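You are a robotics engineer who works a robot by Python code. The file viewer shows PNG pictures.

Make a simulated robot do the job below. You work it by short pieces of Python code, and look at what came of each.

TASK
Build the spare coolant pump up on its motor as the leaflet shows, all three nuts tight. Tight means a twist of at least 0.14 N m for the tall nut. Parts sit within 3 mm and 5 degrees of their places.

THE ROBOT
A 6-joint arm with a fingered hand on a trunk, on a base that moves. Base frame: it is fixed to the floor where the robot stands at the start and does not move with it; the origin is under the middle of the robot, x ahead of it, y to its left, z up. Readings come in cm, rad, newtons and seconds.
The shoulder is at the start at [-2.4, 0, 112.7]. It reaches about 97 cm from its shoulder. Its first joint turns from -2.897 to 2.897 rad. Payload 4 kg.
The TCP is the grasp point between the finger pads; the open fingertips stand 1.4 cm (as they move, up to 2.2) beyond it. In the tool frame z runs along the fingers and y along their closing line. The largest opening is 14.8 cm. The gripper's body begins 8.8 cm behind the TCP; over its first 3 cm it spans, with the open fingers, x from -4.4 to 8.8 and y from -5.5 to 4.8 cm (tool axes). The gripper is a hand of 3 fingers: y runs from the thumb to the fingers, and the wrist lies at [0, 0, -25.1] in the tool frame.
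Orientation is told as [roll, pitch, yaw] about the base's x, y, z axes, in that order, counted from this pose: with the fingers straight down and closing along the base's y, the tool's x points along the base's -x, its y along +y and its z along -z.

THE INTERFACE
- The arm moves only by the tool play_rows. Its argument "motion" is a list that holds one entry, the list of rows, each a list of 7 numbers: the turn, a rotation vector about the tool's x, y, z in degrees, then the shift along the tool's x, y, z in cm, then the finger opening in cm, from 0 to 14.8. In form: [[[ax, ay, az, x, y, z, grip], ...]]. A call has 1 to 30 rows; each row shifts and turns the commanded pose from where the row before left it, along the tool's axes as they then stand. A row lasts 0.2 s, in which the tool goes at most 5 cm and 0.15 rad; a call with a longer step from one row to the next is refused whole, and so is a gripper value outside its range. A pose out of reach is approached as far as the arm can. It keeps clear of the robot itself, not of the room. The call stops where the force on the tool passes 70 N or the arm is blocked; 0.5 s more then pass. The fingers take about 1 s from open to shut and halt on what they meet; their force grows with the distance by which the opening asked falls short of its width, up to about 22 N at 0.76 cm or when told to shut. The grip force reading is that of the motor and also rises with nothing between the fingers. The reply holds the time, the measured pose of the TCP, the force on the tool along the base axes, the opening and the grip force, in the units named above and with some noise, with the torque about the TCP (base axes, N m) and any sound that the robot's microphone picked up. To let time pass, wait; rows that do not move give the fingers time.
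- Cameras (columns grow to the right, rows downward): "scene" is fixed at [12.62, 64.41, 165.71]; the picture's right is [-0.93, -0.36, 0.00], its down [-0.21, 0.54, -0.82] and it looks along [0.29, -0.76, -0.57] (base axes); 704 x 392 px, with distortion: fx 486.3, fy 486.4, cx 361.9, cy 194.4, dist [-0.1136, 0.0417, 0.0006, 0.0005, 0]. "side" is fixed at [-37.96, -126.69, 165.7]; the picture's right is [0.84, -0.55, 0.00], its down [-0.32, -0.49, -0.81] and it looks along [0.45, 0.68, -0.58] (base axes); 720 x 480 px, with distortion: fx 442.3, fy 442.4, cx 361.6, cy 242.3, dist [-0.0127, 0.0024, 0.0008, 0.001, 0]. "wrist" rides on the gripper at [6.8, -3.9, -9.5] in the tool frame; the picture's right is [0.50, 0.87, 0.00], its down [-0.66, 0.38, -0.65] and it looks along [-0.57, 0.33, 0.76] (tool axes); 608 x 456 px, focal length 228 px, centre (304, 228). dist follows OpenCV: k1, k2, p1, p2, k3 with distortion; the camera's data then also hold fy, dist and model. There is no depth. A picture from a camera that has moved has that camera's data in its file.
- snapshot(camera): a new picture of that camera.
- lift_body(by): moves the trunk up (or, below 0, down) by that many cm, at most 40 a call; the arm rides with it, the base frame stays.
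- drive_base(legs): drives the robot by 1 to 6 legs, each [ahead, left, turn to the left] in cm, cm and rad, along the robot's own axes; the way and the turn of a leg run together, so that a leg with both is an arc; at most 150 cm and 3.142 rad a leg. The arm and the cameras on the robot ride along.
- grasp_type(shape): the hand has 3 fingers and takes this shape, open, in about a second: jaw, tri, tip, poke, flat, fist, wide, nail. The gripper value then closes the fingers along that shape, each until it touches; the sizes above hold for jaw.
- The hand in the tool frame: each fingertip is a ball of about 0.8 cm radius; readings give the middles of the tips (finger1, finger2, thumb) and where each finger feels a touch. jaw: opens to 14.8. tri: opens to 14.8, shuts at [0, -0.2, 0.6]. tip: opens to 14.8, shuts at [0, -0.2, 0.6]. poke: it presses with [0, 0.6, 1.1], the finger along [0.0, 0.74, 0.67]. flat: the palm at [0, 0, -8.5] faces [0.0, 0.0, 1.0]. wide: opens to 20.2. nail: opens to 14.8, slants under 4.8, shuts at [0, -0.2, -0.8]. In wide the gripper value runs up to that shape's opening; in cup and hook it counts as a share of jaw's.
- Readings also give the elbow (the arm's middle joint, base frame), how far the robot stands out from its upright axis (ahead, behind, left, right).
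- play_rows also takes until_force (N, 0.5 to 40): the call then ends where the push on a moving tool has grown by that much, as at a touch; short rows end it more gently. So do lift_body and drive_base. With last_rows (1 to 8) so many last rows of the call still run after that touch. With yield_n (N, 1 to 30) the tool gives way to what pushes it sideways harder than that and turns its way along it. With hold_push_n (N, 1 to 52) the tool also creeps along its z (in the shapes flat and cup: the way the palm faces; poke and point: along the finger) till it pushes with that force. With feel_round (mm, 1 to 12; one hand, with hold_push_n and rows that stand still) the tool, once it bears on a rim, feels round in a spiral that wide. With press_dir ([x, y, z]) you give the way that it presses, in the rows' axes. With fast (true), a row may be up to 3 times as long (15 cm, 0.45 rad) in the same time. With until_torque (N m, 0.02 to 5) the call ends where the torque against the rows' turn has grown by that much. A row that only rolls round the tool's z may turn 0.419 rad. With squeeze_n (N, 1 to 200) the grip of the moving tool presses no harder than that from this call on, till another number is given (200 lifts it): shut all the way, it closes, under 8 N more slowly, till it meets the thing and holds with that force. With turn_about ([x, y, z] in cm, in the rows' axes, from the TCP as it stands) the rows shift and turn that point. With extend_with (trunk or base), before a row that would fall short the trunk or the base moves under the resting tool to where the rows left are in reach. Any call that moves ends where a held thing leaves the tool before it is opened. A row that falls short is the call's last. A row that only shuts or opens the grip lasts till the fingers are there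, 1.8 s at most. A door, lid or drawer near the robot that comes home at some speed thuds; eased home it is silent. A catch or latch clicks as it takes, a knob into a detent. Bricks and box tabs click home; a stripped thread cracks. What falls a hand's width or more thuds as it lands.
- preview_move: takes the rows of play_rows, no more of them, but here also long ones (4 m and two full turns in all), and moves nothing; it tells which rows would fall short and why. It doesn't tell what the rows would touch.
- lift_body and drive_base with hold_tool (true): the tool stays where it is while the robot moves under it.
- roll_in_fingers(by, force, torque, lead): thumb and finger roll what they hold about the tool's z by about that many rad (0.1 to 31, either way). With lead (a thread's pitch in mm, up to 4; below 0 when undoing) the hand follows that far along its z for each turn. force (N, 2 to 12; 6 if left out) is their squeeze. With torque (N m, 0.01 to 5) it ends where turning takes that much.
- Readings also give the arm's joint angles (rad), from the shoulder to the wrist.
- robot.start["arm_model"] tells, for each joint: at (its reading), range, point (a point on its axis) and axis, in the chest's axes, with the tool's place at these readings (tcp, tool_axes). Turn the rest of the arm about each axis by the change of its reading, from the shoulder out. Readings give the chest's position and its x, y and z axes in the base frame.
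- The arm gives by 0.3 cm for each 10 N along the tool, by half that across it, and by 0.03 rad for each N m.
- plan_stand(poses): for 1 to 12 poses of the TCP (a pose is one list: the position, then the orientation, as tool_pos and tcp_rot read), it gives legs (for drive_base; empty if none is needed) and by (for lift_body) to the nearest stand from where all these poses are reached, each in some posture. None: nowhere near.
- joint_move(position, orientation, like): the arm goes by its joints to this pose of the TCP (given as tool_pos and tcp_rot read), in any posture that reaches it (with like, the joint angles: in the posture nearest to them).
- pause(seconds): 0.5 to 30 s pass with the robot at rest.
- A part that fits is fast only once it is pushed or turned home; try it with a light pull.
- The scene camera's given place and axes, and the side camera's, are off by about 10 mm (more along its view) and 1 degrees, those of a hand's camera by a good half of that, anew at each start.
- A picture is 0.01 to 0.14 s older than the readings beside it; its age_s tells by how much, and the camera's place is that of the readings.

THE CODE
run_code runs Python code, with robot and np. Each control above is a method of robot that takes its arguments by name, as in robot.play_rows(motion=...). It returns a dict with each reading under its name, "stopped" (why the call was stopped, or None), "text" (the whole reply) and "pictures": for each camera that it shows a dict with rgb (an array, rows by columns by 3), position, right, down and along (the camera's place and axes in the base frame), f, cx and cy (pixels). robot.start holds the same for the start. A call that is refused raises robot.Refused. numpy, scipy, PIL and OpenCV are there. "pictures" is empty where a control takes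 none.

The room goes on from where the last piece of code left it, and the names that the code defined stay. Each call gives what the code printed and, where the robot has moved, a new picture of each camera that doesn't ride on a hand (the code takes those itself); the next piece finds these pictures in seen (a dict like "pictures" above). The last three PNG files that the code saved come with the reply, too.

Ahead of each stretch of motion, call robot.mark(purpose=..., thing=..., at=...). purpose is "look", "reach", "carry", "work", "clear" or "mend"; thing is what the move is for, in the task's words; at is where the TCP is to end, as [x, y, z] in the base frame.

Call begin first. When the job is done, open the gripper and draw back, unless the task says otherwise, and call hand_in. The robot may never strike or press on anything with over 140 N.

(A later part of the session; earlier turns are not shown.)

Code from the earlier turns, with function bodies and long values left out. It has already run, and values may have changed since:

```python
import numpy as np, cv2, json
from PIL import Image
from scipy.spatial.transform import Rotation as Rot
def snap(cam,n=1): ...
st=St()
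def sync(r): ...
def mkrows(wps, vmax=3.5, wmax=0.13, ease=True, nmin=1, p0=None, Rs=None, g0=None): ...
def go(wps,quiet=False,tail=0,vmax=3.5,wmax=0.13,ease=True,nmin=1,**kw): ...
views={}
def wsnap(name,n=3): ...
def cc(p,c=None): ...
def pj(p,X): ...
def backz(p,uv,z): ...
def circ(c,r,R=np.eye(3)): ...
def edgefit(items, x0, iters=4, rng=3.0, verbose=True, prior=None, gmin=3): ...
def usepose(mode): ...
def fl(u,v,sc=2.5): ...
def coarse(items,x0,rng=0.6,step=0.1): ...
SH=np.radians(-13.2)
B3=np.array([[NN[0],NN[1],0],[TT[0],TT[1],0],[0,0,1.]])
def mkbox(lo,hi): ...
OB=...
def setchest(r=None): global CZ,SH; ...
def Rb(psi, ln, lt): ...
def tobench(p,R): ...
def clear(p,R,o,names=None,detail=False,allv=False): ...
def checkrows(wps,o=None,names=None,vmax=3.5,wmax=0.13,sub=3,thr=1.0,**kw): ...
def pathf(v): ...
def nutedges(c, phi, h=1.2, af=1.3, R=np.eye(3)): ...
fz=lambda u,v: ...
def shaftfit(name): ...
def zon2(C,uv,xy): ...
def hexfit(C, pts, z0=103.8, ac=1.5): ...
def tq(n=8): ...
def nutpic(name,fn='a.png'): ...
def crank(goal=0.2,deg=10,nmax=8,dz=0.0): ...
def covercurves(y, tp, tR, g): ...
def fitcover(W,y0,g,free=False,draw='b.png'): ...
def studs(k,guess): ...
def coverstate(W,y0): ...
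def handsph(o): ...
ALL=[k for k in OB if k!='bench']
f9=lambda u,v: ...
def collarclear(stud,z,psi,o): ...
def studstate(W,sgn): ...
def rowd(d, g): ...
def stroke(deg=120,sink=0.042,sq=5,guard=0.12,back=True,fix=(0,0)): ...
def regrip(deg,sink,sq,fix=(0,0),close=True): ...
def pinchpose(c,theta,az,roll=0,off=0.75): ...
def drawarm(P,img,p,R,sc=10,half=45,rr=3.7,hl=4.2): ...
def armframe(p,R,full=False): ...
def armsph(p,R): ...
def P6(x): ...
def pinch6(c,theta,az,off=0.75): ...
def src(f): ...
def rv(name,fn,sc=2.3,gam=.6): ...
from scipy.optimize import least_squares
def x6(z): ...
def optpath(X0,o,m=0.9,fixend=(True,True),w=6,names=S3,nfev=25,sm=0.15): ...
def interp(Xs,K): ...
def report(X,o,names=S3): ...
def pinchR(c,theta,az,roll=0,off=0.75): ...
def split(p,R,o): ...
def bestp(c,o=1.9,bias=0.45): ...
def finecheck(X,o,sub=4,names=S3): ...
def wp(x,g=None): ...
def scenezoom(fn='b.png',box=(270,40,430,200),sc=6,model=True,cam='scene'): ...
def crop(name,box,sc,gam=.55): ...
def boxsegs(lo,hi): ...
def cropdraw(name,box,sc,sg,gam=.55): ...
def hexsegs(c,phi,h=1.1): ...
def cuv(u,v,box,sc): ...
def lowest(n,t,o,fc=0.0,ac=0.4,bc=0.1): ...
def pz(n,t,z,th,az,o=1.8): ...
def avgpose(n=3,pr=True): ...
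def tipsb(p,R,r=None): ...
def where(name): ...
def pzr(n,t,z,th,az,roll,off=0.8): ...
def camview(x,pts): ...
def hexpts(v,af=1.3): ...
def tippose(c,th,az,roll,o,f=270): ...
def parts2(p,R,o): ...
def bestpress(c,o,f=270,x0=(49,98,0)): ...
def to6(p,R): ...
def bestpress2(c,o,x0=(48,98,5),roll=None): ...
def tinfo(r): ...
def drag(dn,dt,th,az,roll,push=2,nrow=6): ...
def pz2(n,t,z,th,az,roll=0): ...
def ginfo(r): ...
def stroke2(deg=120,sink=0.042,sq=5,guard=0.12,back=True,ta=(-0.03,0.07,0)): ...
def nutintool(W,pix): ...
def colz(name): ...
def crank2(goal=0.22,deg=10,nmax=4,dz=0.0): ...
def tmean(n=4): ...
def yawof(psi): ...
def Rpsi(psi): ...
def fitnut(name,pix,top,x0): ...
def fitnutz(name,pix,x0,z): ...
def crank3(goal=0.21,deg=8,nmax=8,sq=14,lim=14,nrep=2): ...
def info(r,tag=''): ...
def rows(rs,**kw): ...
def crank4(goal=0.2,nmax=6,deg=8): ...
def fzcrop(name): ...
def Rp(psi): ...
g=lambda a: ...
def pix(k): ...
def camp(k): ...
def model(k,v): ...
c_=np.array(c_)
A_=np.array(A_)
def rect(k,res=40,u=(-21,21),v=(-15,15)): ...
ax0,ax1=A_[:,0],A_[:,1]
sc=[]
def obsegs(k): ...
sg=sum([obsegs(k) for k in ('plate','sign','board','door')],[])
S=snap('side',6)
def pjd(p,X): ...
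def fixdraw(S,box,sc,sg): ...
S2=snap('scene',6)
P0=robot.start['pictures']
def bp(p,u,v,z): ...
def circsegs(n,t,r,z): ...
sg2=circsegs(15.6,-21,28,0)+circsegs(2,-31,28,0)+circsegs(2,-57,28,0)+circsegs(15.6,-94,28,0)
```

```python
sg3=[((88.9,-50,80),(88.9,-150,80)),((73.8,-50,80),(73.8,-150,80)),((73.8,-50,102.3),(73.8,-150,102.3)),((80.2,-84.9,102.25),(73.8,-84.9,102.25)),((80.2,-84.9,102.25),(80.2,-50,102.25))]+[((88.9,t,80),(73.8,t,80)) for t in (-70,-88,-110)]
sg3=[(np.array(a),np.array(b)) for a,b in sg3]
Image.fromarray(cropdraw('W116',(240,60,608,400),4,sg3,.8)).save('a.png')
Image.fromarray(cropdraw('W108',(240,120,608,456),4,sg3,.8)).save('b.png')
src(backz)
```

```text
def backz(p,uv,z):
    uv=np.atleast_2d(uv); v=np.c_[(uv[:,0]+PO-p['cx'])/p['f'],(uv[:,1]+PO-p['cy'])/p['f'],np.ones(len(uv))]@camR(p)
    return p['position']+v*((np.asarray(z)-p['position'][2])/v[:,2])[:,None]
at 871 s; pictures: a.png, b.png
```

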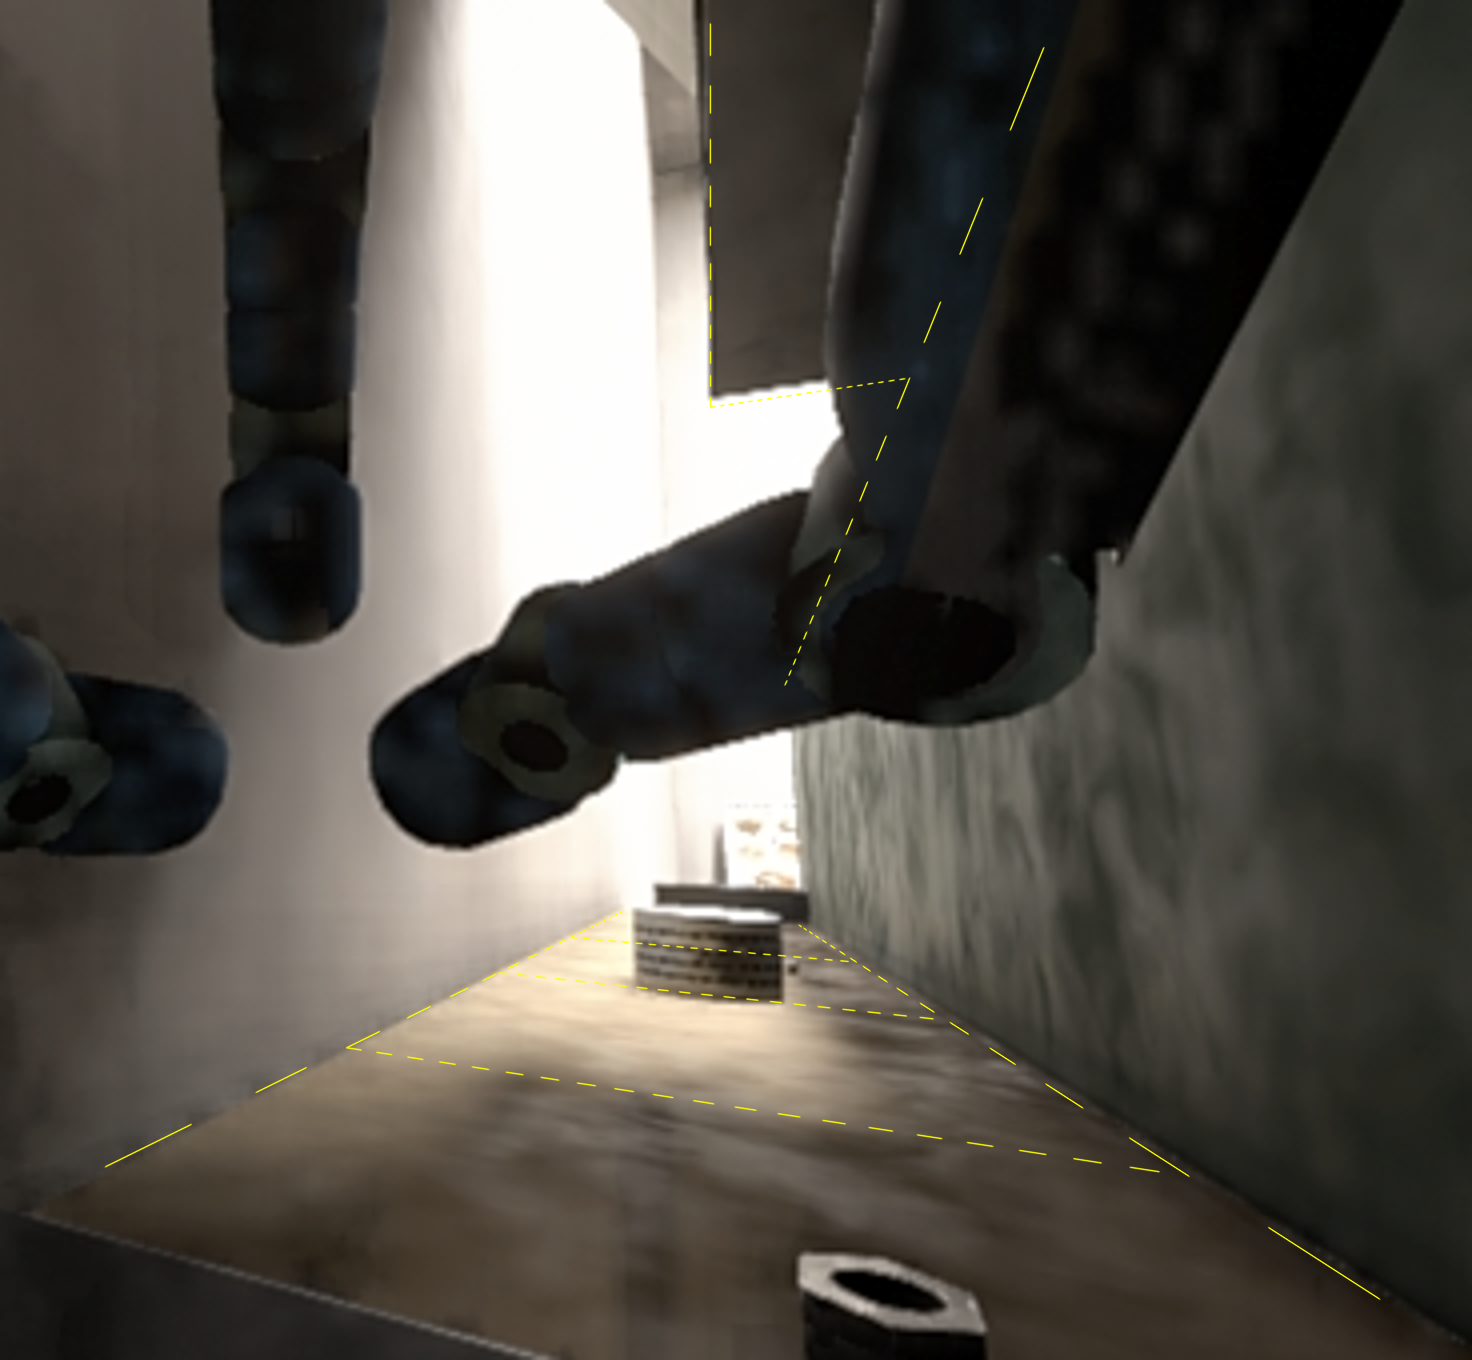

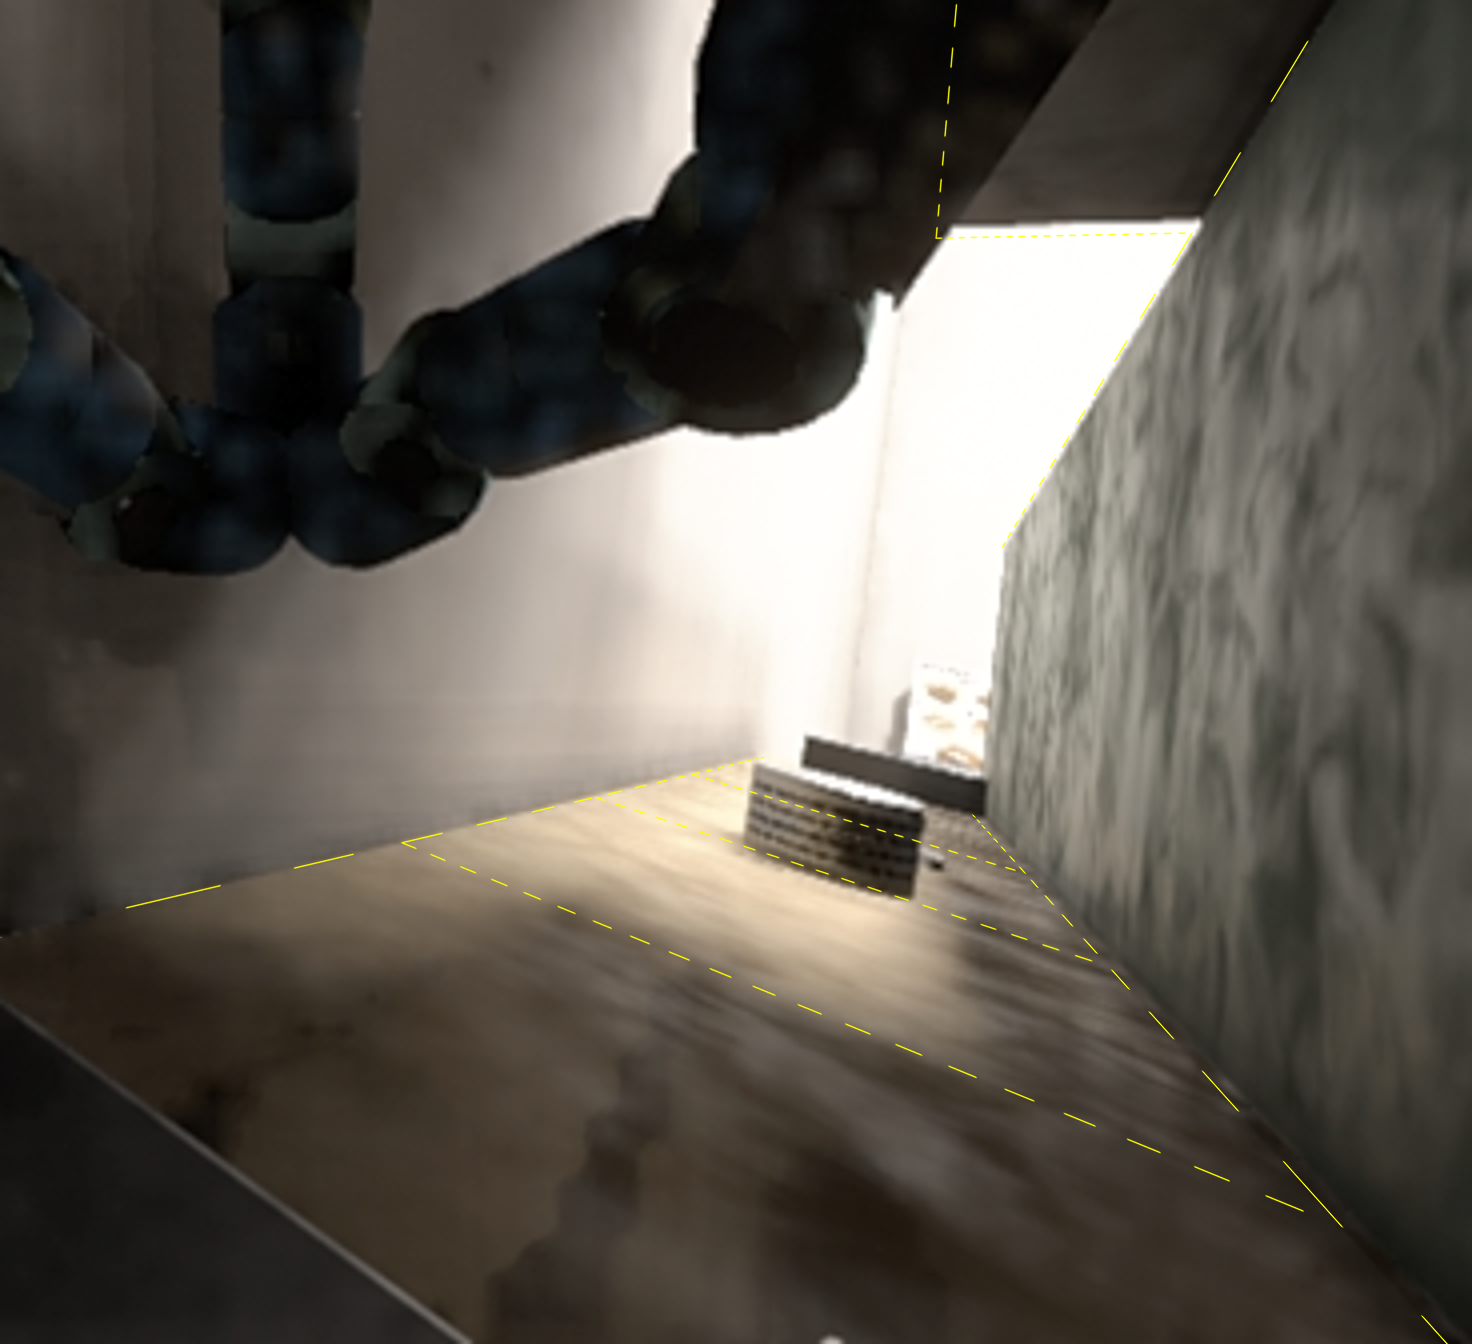

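```python
pts=[((590.5,91.25),(87.4,-43.1,129.5)),((522,188),(72.2,-43.1,103.0)),((641.75,278.75),(72.2,-84.9,103.0)),((666.75,272.5),(80.2,-84.7,102.6)),((528,159),(81.9,-32.37,106.5)),((480.5,241.5),(66.9,-35.15,80.3)),((381.5,134.8),(49.65,5.7,104.7))]
UV=np.array([p[0] for p in pts]);XX=np.array([p[1] for p in pts])
def adj(p,v):
    q=dict(p);Rc=np.array([p['right'],p['down'],p['along']]);U,_,Vt=np.linalg.svd(Rc);Rc=U@Vt
    R2=Rc.T@Rot.from_rotvec(v[:3]).as_matrix();q['right'],q['down'],q['along']=R2.T;q['position']=p['position']+v[3:];return q
s=least_squares(lambda v:np.r_[(pjd(adj(S,v),XX@B3)-UV).ravel()/0.7,v[:3]/0.017,v[3:]/1.2],np.zeros(6));print(s.x.round(3),s.fun.round(1));Sc=adj(S,s.x)
im=fixdraw(Sc,(300,130,560,480),4,[(np.array([n,30,80.]),np.array([n,-130,80.])) for n in (27,29,31)]+[(np.array([25,t,80.]),np.array([35,t,80.])) for t in (-21,-92)])
Image.fromarray(im).save('a.png')
```

```text
[-0.01 -0.    0.02 -1.06  0.58  0.78] [-0.9 -0.7 -1.   2.7 -0.2  0.7  1.2 -1.5  0.4 -1.3 -2.3  1.2  2.7 -1.1 -0.7 -0.1  0.9 -0.9  0.5  0.7]
at 871 s; pictures: a.png
```

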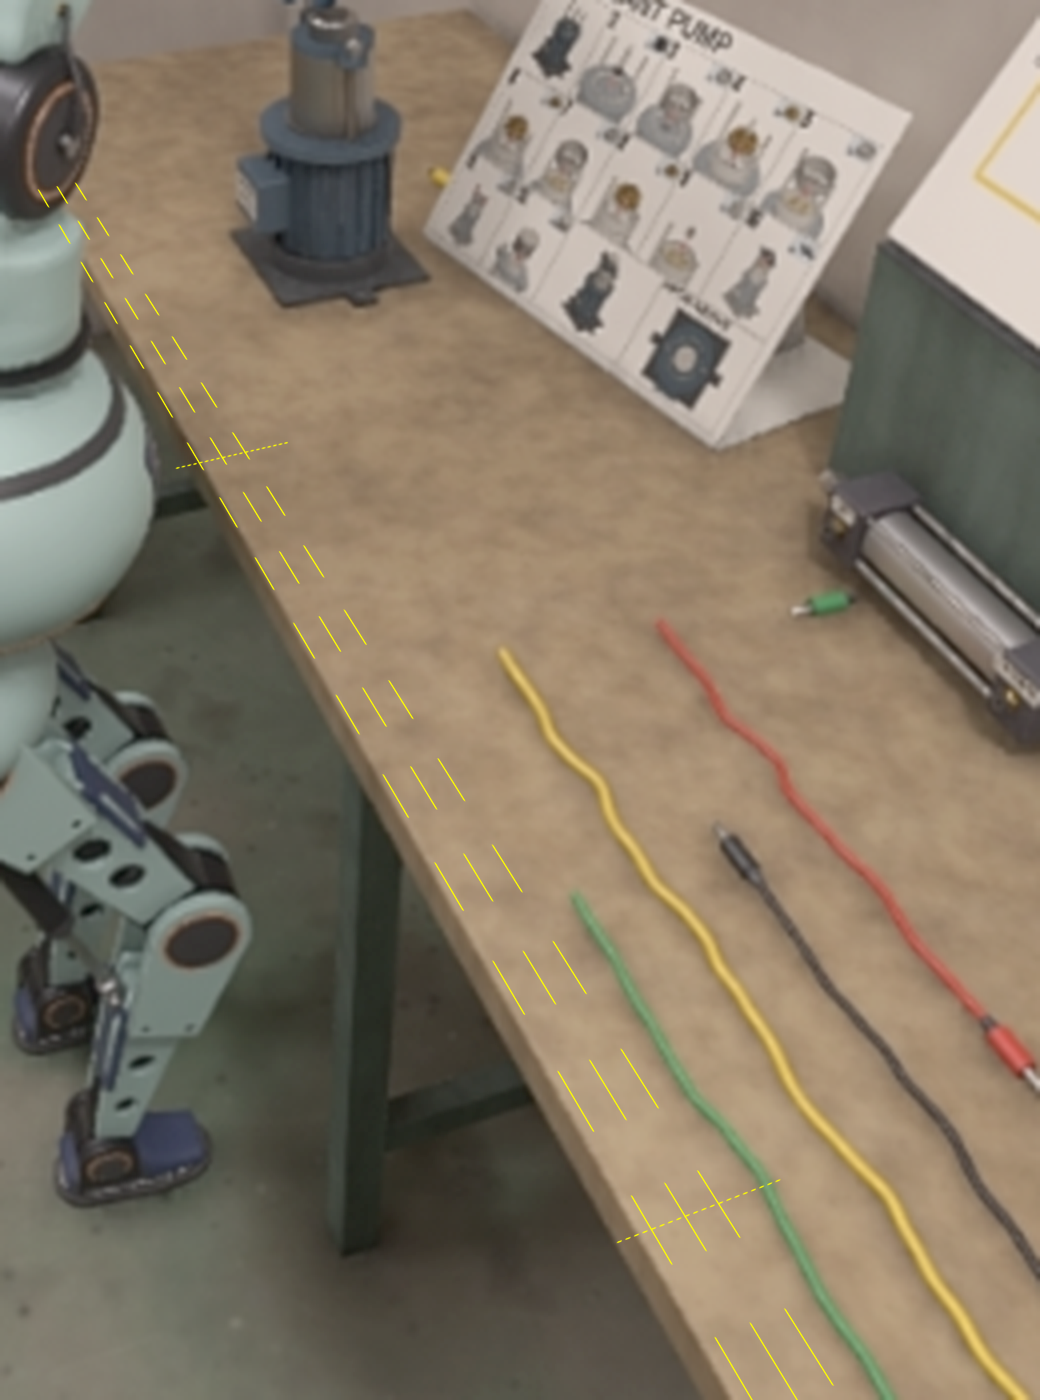

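```python
SH_old,CZ_old=SH.copy(),CZ.copy();print(SH,CZ)
SH=np.array([11.8,-96.5,112.75])
N4=['wall','board','plate','sign','supp','door','valve','bench']
capc=np.array([81.15,-88.3])
def grasp6(c,lt,psi=270,ln=0,zc=81.65):
    R=Rb(psi,ln,lt);p=np.array([c[0],c[1],zc])-0.55*R[:,2];return np.array([*p,psi,ln,lt])
for lt in (-6,-8,-10):
  for ln in (-2,0,2):
    x=grasp6(capc,lt,ln=ln);print(lt,ln,x.round(1),clear(*P6(x),6.3,N4,detail=2.6))
```

```text
[ 12.86 -20.84 112.75] [ 0.13 -0.    0.99]
-6 -2 [ 81.1 -88.4  82.2 270.   -2.   -6. ] ([(0.52, 'bench', 'f30'), (0.76, 'bench', 'f270'), (1.01, 'board', 'f30'), (1.26, 'bench', 'f150'), (1.38, 'wall', 'f270'), (1.76, 'plate', 'neck'), (2.27, 'board', 'palm'), (2.51, 'valve', 'f30')], np.float64(68.9))
-6 0 [ 81.2 -88.4  82.2 270.    0.   -6. ] ([(0.64, 'bench', 'f270'), (0.64, 'bench', 'f30'), (1.17, 'board', 'f30'), (1.21, 'wall', 'f270'), (1.26, 'bench', 'f150'), (1.83, 'plate', 'neck')], np.float64(69.8))
-6 2 [ 81.2 -88.4  82.2 270.    2.   -6. ] ([(0.53, 'bench', 'f270'), (0.76, 'bench', 'f30'), (1.05, 'wall', 'f270'), (1.26, 'bench', 'f150'), (1.35, 'board', 'f30'), (1.99, 'plate', 'neck')], np.float64(70.7))
-8 -2 [ 81.1 -88.4  82.2 270.   -2.   -8. ] ([(0.45, 'bench', 'f30'), (0.7, 'bench', 'f270'), (1.01, 'board', 'f30'), (1.38, 'wall', 'f270'), (1.4, 'bench', 'f150'), (2.27, 'board', 'palm'), (2.47, 'plate', 'neck'), (2.51, 'valve', 'f30')], np.float64(68.9))
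-8 0 [ 81.2 -88.4  82.2 270.    0.   -8. ] ([(0.57, 'bench', 'f30'), (0.58, 'bench', 'f270'), (1.17, 'board', 'f30'), (1.21, 'wall', 'f270'), (1.4, 'bench', 'f150'), (2.54, 'plate', 'neck')], np.float64(69.7))
-8 2 [ 81.2 -88.4  82.2 270.    2.   -8. ] ([(0.46, 'bench', 'f270'), (0.69, 'bench', 'f30'), (1.05, 'wall', 'f270'), (1.34, 'board', 'f30'), (1.4, 'bench', 'f150')], np.float64(70.6))
-10 -2 [ 81.1 -88.4  82.2 270.   -2.  -10. ] ([(0.39, 'bench', 'f30'), (0.63, 'bench', 'f270'), (1.01, 'board', 'f30'), (1.38, 'wall', 'f270'), (1.54, 'bench', 'f150'), (2.27, 'board', 'palm'), (2.51, 'valve', 'f30')], np.float64(68.8))
-10 0 [ 81.2 -88.4  82.2 270.    0.  -10. ] ([(0.5, 'bench', 'f30'), (0.51, 'bench', 'f270'), (1.17, 'board', 'f30'), (1.21, 'wall', 'f270'), (1.54, 'bench', 'f150')], np.float64(69.7))
-10 2 [ 81.2 -88.4  82.2 270.    2.  -10. ] ([(0.39, 'bench', 'f270'), (0.62, 'bench', 'f30'), (1.05, 'wall', 'f270'), (1.34, 'board', 'f30'), (1.54, 'bench', 'f150')], np.float64(70.6))
at 871 s; pictures: none, as the robot has not moved
```

```python
xg=grasp6(capc,-8);Rg=Rb(270,0,-8)
xpre=xg.copy();xpre[:3]-=Rg[:,2]*5.5
X0=interp([[62,-92,110,270,-3,-6],[73,-94,108,270,-5,-8],[79.5,-94.5,103,270,-3,-8],[81.1,-93,95,270,-1,-8],xpre],12)
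Xin=optpath(X0,2.1,m=2.3,names=N4,nfev=30)
report(Xin,2.1,N4);finecheck(Xin,2.1,names=N4)
```

```text
[62.0, -92.0, 110.0, 270.0, -3.0, -6.0] 53.7 []
[65.4, -92.3, 109.4, 275.9, -1.9, -5.8] 57.0 []
[68.7, -92.5, 108.7, 281.6, -0.9, -5.7] 60.3 []
[71.9, -92.7, 107.8, 286.6, 0.0, -5.7] 63.3 [(4.16, 'board', 'f270'), (4.36, 'board', 'f30'), (4.47, 'board', 'f150')]
[74.7, -92.9, 106.7, 290.8, 0.8, -5.7] 66.0 [(2.96, 'board', 'f30'), (3.28, 'board', 'f150'), (3.89, 'board', 'f270')]
[77.0, -92.9, 105.2, 293.5, 1.4, -5.9] 68.1 [(2.3, 'board', 'f30'), (2.78, 'board', 'f150'), (3.04, 'sign', 'f150')]
[78.7, -92.9, 103.2, 294.2, 1.6, -6.4] 69.3 [(2.35, 'board', 'f30'), (3.05, 'sign', 'f150'), (3.18, 'board', 'f150')]
[79.7, -92.7, 100.6, 292.7, 1.6, -7.0] 69.8 [(2.51, 'board', 'f30'), (3.01, 'wall', 'f270'), (3.32, 'plate', 'f150')]
[80.3, -92.2, 97.6, 289.3, 1.3, -7.6] 69.7 [(2.3, 'plate', 'f150'), (2.44, 'board', 'f30'), (2.51, 'wall', 'f270')]
[80.6, -91.4, 94.4, 284.1, 0.9, -7.9] 69.5 [(2.32, 'wall', 'f270'), (2.41, 'board', 'f30'), (2.46, 'board', 'palm')]
[80.9, -90.3, 91.0, 277.6, 0.4, -8.0] 69.4 [(2.25, 'wall', 'f270'), (2.3, 'board', 'f30'), (2.43, 'board', 'palm')]
[81.2, -89.1, 87.6, 270.0, 0.0, -8.0] 69.5 [(2.17, 'board', 'f30'), (2.31, 'wall', 'f270'), (2.51, 'plate', 'palm')]
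[np.float64(7.38), np.float64(5.75), np.float64(4.37), np.float64(3.24), np.float64(2.24), np.float64(2.27), np.float64(2.35), np.float64(2.3), np.float64(2.19), np.float64(2.26), np.float64(2.2)]
at 871 s; pictures: none, as the robot has not moved
```

```python
SH,CZ=SH_old,CZ_old
pb,Rb_=tobench(st.p,st.R);print(to6(pb,Rb_))
W6=[[pb[0],pb[1],109.0,221,0,0],[52.0,4,111,235,0,-1],[56,-8,111.5,255,0,-4],[59,-16.5,111,268,0,-6]]
wps=[wp(x,2.1) for x in W6]
checkrows(wps,None,ALL)
rs,_,_,_=mkrows(wps,3.5,0.13);pv=robot.preview_move(motion=[rs]);print(len(rs),pv['text'][:200])
robot.mark(purpose='clear',thing='second stud nut',at=[float(v) for v in wps[-1][0]])
r=go(wps)
```

```text
[ 49.49  10.65 105.77 219.93  -0.13  -0.26]
11 rows; min 0.28 row 0 [ 49.5  10.6 106.4] ([(0.28, 'pump', 'f270'), (0.29, 'pump', 'f30'), (0.3, 'pump', 'f150')], np.float64(51.7))
11 every row is in reach
fingertips at the last pose, as now bent (base frame): [[52.0, -30.0, 110.5], [54.1, -27.9, 110.7], [55.0, -30.9, 110.4]]
stopped: None | t=873.3 tool_pos=[53.86, -29.64, 110.92] tcp_rot=[0.057, -0.087, 0.78] ft_force=[-0.5, -0.4, 0.3] torque=[0.01, -0.03, -0.03] opening=1.98 finger_force=0.0 fingertips=[[1.59, 0.89, 0.53], [-1.45, 0.92, 0.66], [-0.04, -1.84, 0.57]] joint angles=[-0.056, 0.14, 0.0, 1.759, 0.108, 1.112, -2.59]
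    ["joints allow a turn about the tool's z of: [5.585, -0.349]", 'stops so far: 1']
at 873 s; pictures: scene, side
```

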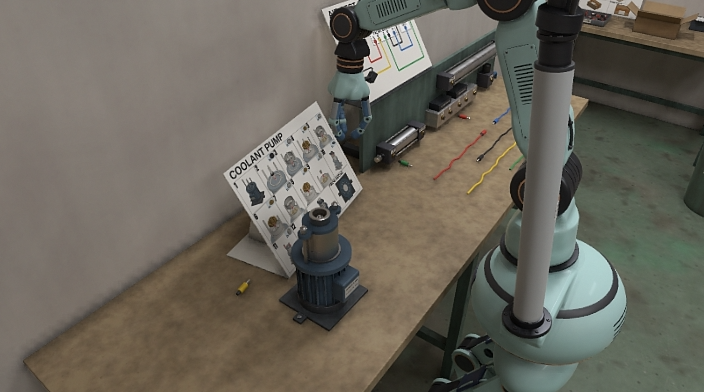

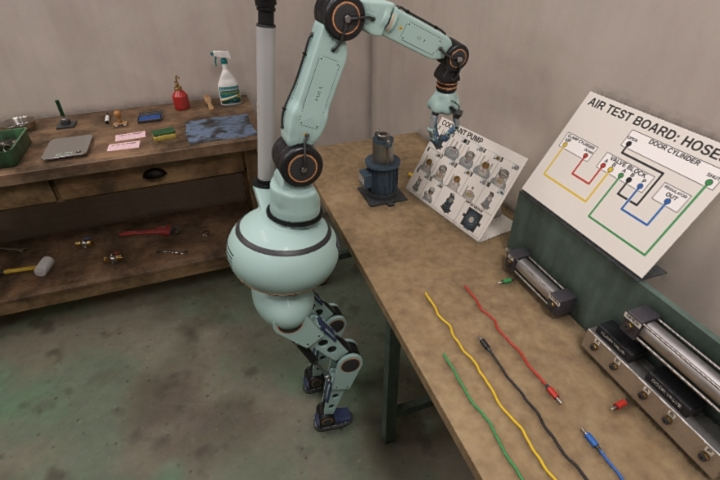

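```python
def basepose():
    r=st.last;b=r['robot x, y, heading'];A=np.array(r['chest axes']);h=np.arctan2(-A[1][0],A[1][1]);return np.array(b[:2]),h
def legsto(T):
    b,h=basepose();Rh=np.array([[np.cos(h),np.sin(h)],[-np.sin(h),np.cos(h)]]);L=[]
    for n,t in T:
        q=(np.array([n,t,0])@B3)[:2];d=Rh@(q-b);L.append([float(d[0]),float(d[1]),0.0]);b=q
    return L
L=legsto([(1.5,-30),(1.5,-58),(14.0,-96.5)]);print(L,basepose())
robot.mark(purpose='reach',thing='strainer cap',at=[float(v) for v in xg[:3]@B3])
r=robot.drive_base(legs=L);sync(r);setchest(r);print(r['text'])
b,h=basepose();print(B3[:2,:2]@b,h,SH)
```

```text
[[-14.025924981662294, -9.072170786648359, 0.0], [0.23758343651380429, -27.99899201954767, 0.0], [12.82622723393312, -38.3925499927201, 0.0]] (array([ 10.3 , -24.09]), np.float64(-0.24235934432084041))
t: 881.1
tool_pos: [34.54, -103.45, 110.87]
tcp_rot: [0.053, -0.086, 0.782]
ft_force: [0.2, -0.2, 0.6]
torque: [0.0, -0.01, 0.02]
opening: 1.98
finger_force: 0.0
shape: tip
fingertips: [[1.59, 0.89, 0.53], [-1.45, 0.92, 0.66], [-0.04, -1.84, 0.57]]
joint angles: [-0.058, 0.14, 0.0, 1.761, 0.105, 1.108, -2.585]
elbow: [1.84, -99.89, 147.87]
trunk travel left (down, up): [-27.6, 4.0]
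robot x, y, heading: [-9.11, -97.63, -0.244]
stands out: [49.6, 27.7, 35.6, 26.0]
chest position: [-14.47, -96.5, 113.11]
chest axes: [[0.9625, -0.2379, -0.1303], [0.2399, 0.9708, -0.0004], [0.1266, -0.0309, 0.9915]]
stops so far: 1
[ 13.76 -97.08] -0.24226226710143695 [ 11.26 -97.25 112.72]
at 881 s; pictures: scene, side
```

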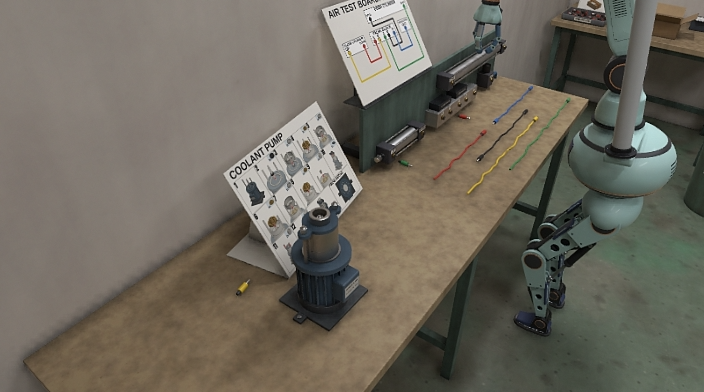

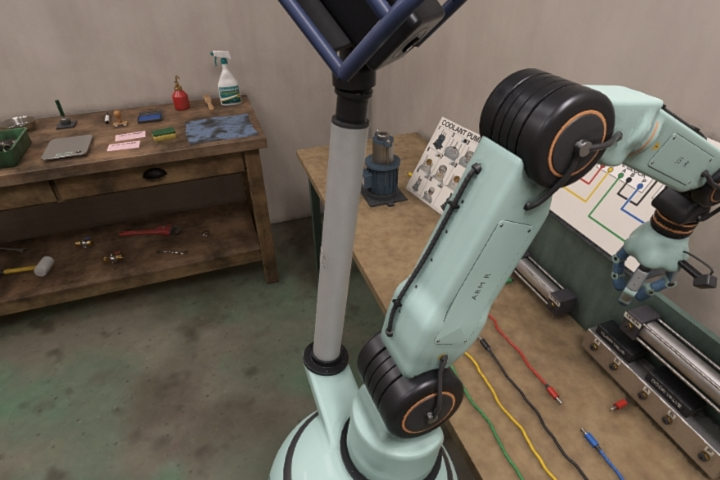

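```python
A1=[[68,-93.3,109.5,270,-1.5,-7],[75,-94,107.4,270,-3,-8],[79.6,-94.2,104.2,270,-2.5,-8]]
A2=[[80.9,-93.8,99.5,270,-1,-8],[81.15,-92.3,94,270,0,-8],[81.15,-90.0,88.5,270,0,-8]]
report(np.array(A1+A2+[xg]),2.1,N4)
wps=[wp(x,2.1) for x in A1+A2];checkrows(wps,None,N4)
rs,_,_,_=mkrows(wps+[wp(xg,6.3)],3.5,0.13);pv=robot.preview_move(motion=[rs]);print(len(rs),pv['text'][:300])
W=wsnap('W163',3);usepose('pic')
sgx=sg+[(np.array([88.9,-60,80.]),np.array([88.9,-130,80.]))]
Image.fromarray(cropdraw('W163',(0,0,608,456),2,sgx,.7)).save('a.png')
```

```text
[68.0, -93.3, 109.5, 270.0, -1.5, -7.0] 60.1 []
[75.0, -94.0, 107.4, 270.0, -3.0, -8.0] 65.4 [(3.54, 'board', 'f30'), (4.16, 'board', 'f150'), (4.33, 'sign', 'f150')]
[79.6, -94.2, 104.2, 270.0, -2.5, -8.0] 69.2 [(2.73, 'board', 'f30'), (4.04, 'wall', 'f270'), (4.61, 'sign', 'f150')]
[80.9, -93.8, 99.5, 270.0, -1.0, -8.0] 70.2 [(1.95, 'board', 'f30'), (2.63, 'wall', 'f270'), (3.46, 'wall', 'palm')]
[81.2, -92.3, 94.0, 270.0, 0.0, -8.0] 70.2 [(2.17, 'board', 'f30'), (2.31, 'wall', 'f270'), (2.77, 'board', 'palm')]
[81.2, -90.0, 88.5, 270.0, 0.0, -8.0] 70.0 [(2.17, 'board', 'f30'), (2.31, 'wall', 'f270'), (2.65, 'board', 'palm')]
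[81.2, -88.4, 82.2, 270.0, 0.0, -8.0] 70.3 [(0.72, 'bench', 'f270'), (0.72, 'bench', 'f30'), (1.11, 'bench', 'f150')]
13 rows; min 1.93 row 8 [ 80.8 -93.8  99.8] ([(1.93, 'board', 'f30')], np.float64(70.0))
15 every row is in reach
fingertips at the last pose, as now bent (base frame): [[56.7, -105.3, 81.5], [58.8, -103.1, 81.9], [59.8, -106.0, 81.5]]
at 881 s; pictures: scene, side, a.png
```

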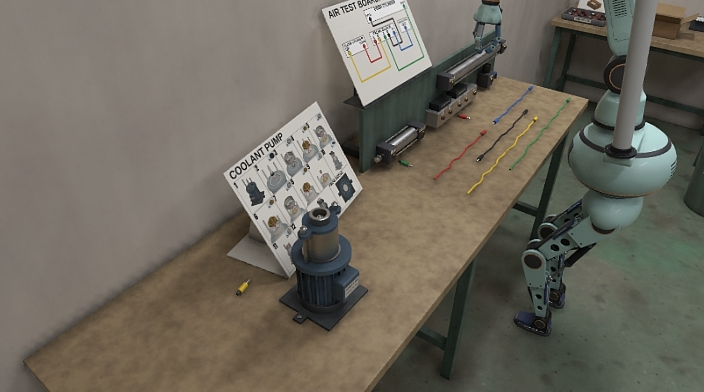

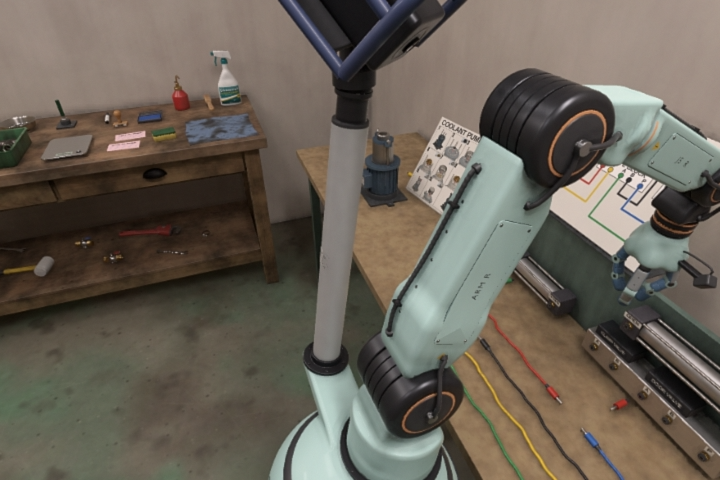

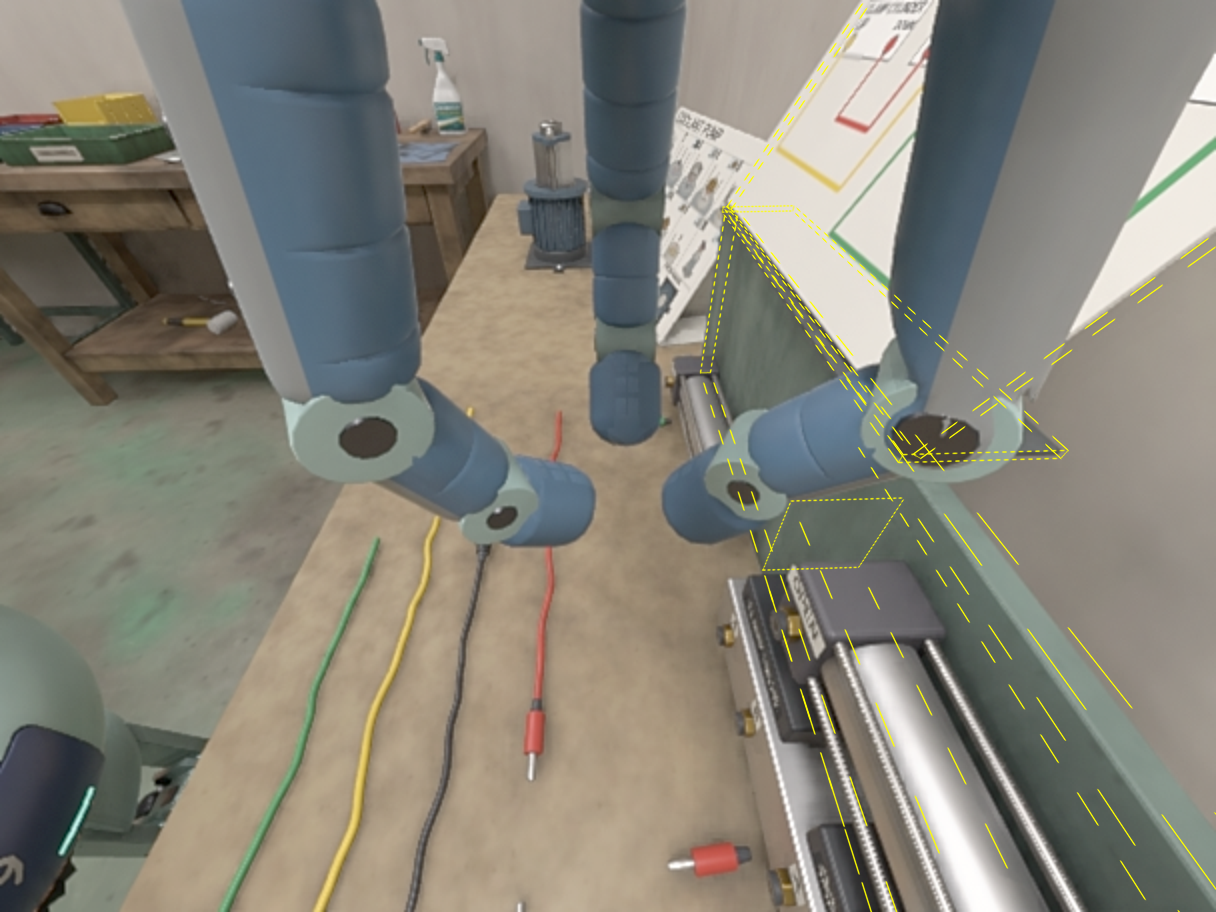

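```python
r=go([wp(x,2.1) for x in A1],vmax=3.5)
W=wsnap('W164',4);usepose('pic')
sgy=sgx+circsegs(*capc,2.5,80)+circsegs(*capc,2.5,82.9)
Image.fromarray(cropdraw('W164',(0,0,608,456),2,sgy,.7)).save('a.png')
```

```text
stopped: None | t=884.0 tool_pos=[55.61, -110.25, 104.33] tcp_rot=[0.03, -0.141, 0.815] ft_force=[-0.4, -0.2, -0.2] torque=[0.0, 0.0, 0.01] opening=1.98 finger_force=0.0 fingertips=[[1.59, 0.89, 0.53], [-1.45, 0.92, 0.66], [-0.04, -1.84, 0.57]] joint angles=[0.0, 0.812, 0.0, 0.81, 0.141, 1.349, -2.66]
    ["joints allow a turn about the tool's z of: [5.585, -0.349]", 'stops so far: 1']
at 884 s; pictures: scene, side, a.png
```

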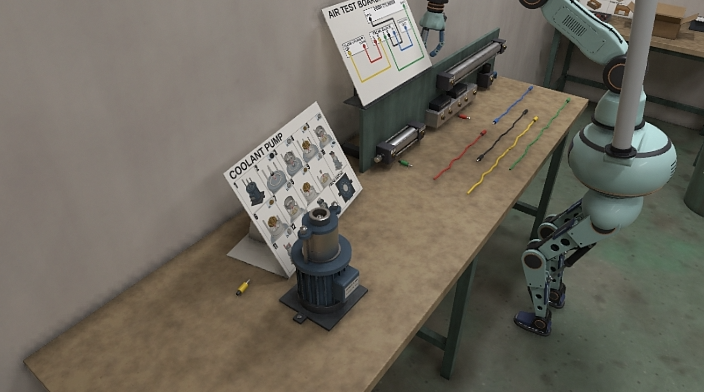

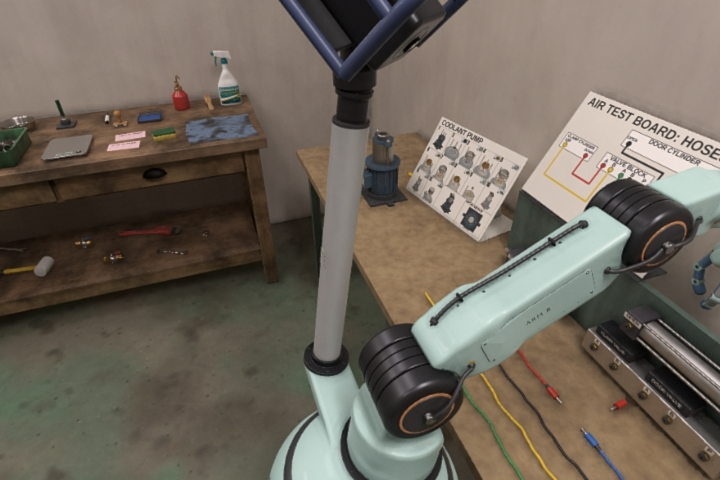

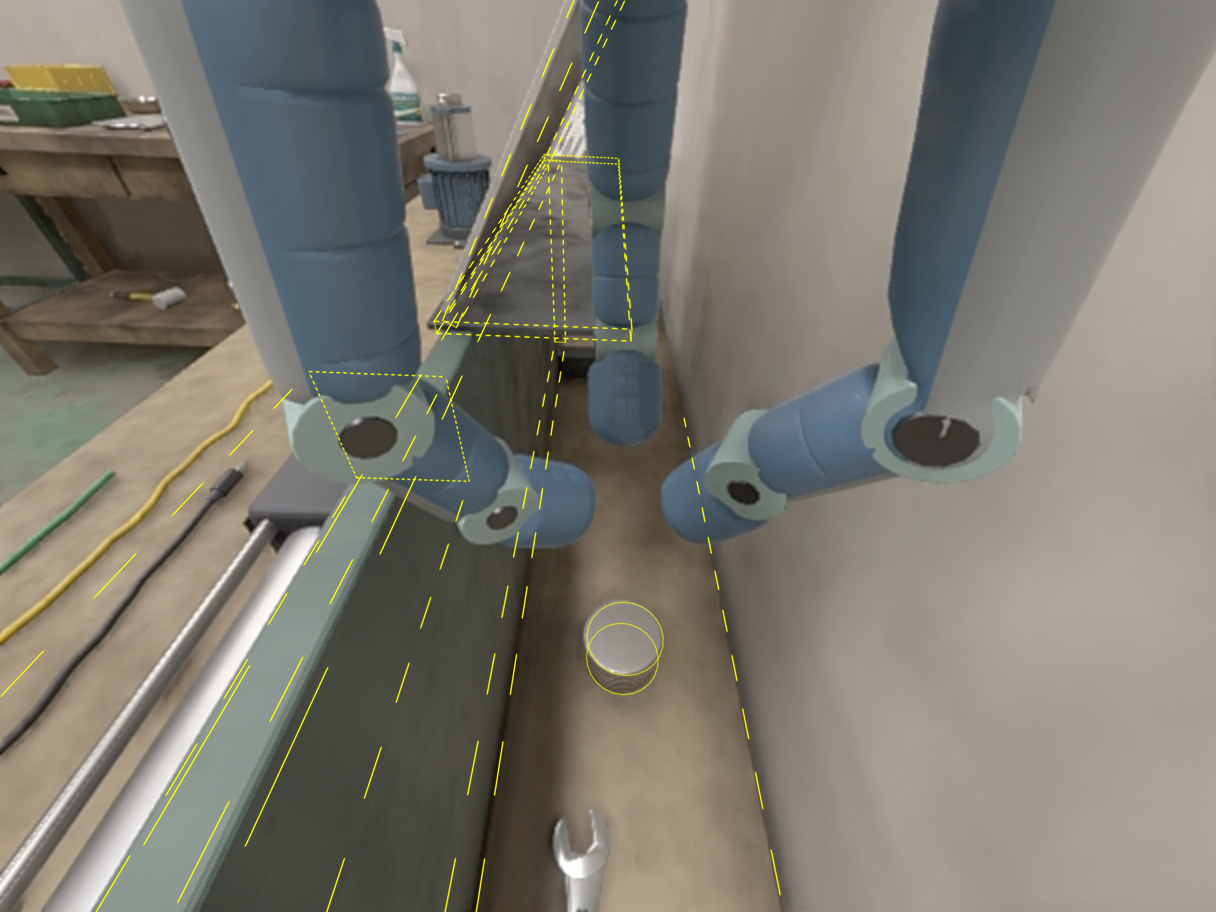

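```python
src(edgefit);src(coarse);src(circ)
box=(280,285,345,355)
Image.fromarray(cropdraw('W164',box,14,circsegs(*capc,2.5,80)+circsegs(*capc,2.5,82.9),.8)).save('a.png')
C=cc(views['W164'])
f2=lambda u,v:fl(u,v,2)
print('board bottom',[(B3@backz(C,f2(*q),80)[0]).round(2) for q in [(527,580),(500,735),(474,905)]])
print('board top back',[(B3@backz(C,f2(*q),102.3)[0]).round(2) for q in [(470,340),(345,605),(203,905)]])
print('wall',[(B3@backz(C,f2(*q),80)[0]).round(2) for q in [(715,575),(745,735),(778,905)]])
```

```text
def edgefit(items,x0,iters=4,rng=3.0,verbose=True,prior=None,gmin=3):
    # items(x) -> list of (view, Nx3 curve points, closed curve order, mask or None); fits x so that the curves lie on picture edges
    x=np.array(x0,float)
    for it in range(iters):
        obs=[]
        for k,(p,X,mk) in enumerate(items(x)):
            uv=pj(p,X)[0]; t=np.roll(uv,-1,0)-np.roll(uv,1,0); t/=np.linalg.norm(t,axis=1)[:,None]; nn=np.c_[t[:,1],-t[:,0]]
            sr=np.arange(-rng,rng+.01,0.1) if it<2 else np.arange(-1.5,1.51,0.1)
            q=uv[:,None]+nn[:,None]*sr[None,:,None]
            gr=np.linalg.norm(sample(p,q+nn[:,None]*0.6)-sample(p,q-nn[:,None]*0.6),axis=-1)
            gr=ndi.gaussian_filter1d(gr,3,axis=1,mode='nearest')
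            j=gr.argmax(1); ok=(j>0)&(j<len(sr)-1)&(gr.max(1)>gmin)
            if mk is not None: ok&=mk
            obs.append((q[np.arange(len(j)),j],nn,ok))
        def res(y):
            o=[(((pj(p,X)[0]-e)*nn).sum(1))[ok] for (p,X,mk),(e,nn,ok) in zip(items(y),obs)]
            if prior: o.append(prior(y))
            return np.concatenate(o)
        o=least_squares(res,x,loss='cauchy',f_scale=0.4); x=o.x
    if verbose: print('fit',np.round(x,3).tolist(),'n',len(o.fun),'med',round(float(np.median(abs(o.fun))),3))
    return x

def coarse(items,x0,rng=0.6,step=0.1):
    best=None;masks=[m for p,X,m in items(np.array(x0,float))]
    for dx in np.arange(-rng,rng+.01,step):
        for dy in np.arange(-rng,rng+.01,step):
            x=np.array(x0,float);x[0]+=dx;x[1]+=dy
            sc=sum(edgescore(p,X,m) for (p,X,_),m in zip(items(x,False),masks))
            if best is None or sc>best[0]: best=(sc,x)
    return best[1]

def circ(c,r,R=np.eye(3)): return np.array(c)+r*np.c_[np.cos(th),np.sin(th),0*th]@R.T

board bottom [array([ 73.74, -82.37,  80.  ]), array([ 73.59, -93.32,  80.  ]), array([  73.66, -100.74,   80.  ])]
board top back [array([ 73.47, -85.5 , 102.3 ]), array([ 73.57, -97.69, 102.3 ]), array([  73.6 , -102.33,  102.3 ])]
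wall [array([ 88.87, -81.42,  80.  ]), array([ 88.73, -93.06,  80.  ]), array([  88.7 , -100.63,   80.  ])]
at 884 s; pictures: a.png
```

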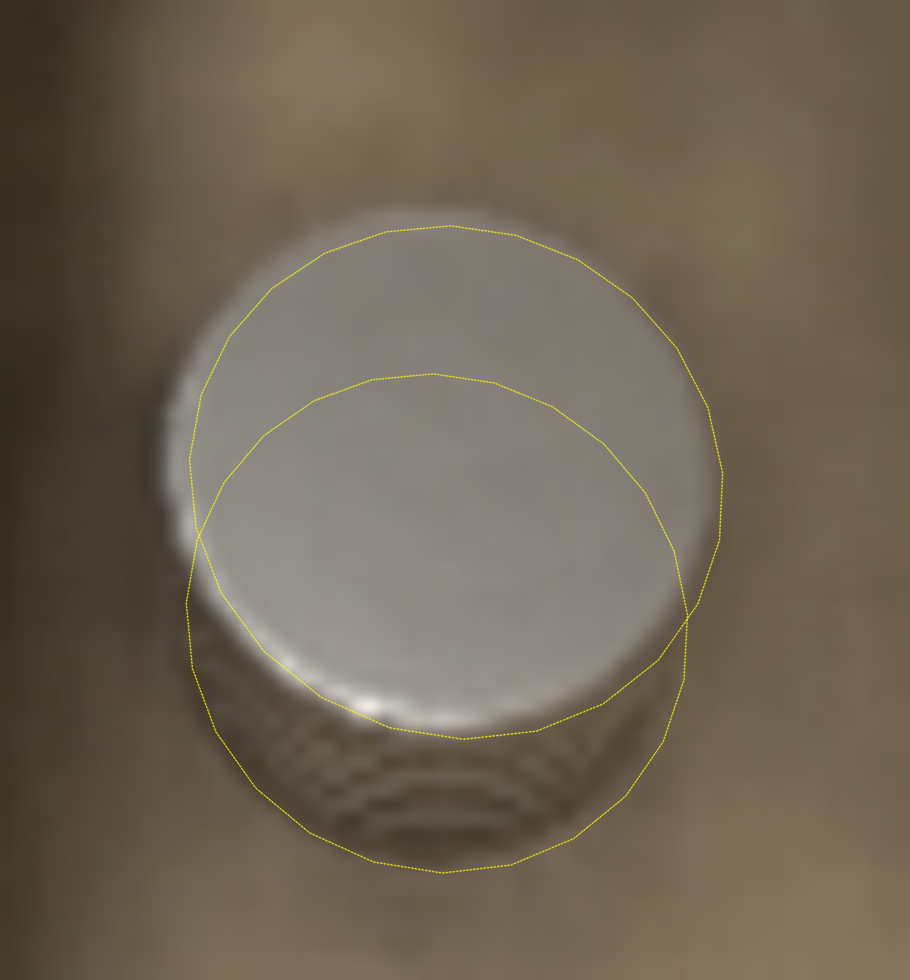

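```python
OB['board']=mkbox((72.1,-150,80),(73.65,-42.65,102.3));OB['wall']=mkbox((88.75,-200,0),(100,100,250))
capc=np.array([80.98,-88.15]);xg=grasp6(capc,-8)
xpre=xg.copy();xpre[:3]-=Rg[:,2]*4.2;xpre[0]=81.05
A2=[[80.9,-93.8,99.5,270,-1,-8],[81.1,-92.0,93.5,270,0,-8],[81.1,-89.7,89.3,270,0,-8],xpre]
wps=[wp(x,g) for x,g in zip(A2,(2.1,2.6,4.5,6.0))];checkrows(wps,None,N4,vmax=2.5)
r=go(wps,vmax=2.5,until_force=6,tail=1)
W=wsnap('W165',4);usepose('pic')
sgy=[(np.array([88.75,-60,80.]),np.array([88.75,-130,80.])),(np.array([73.65,-60,80.]),np.array([73.65,-130,80.]))]+circsegs(*capc,2.5,80)+circsegs(*capc,2.5,82.9)
Image.fromarray(cropdraw('W165',(0,0,608,456),2,sgy,.7)).save('a.png')
```

```text
10 rows; min 1.22 row 9 [ 81.1 -88.9  86.9] ([(1.22, 'wall', 'f270'), (1.29, 'board', 'f30')], np.float64(70.0))
stopped: None | t=892.1 tool_pos=[58.45, -105.43, 86.33] tcp_rot=[0.072, -0.119, 0.812] ft_force=[-0.3, 0.2, -1.2] torque=[0.03, -0.01, 0.0] opening=5.9 finger_force=0.1 fingertips=[[3.31, 1.92, 0.69], [-3.3, 1.94, 0.56], [-0.02, -3.84, 0.6]] joint angles=[-0.077, 1.121, 0.0, 0.714, 0.14, 1.176, -2.606]
    ["joints allow a turn about the tool's z of: [5.585, -0.349]", 'stops so far: 1']
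at 892 s; pictures: scene, side, a.png
```

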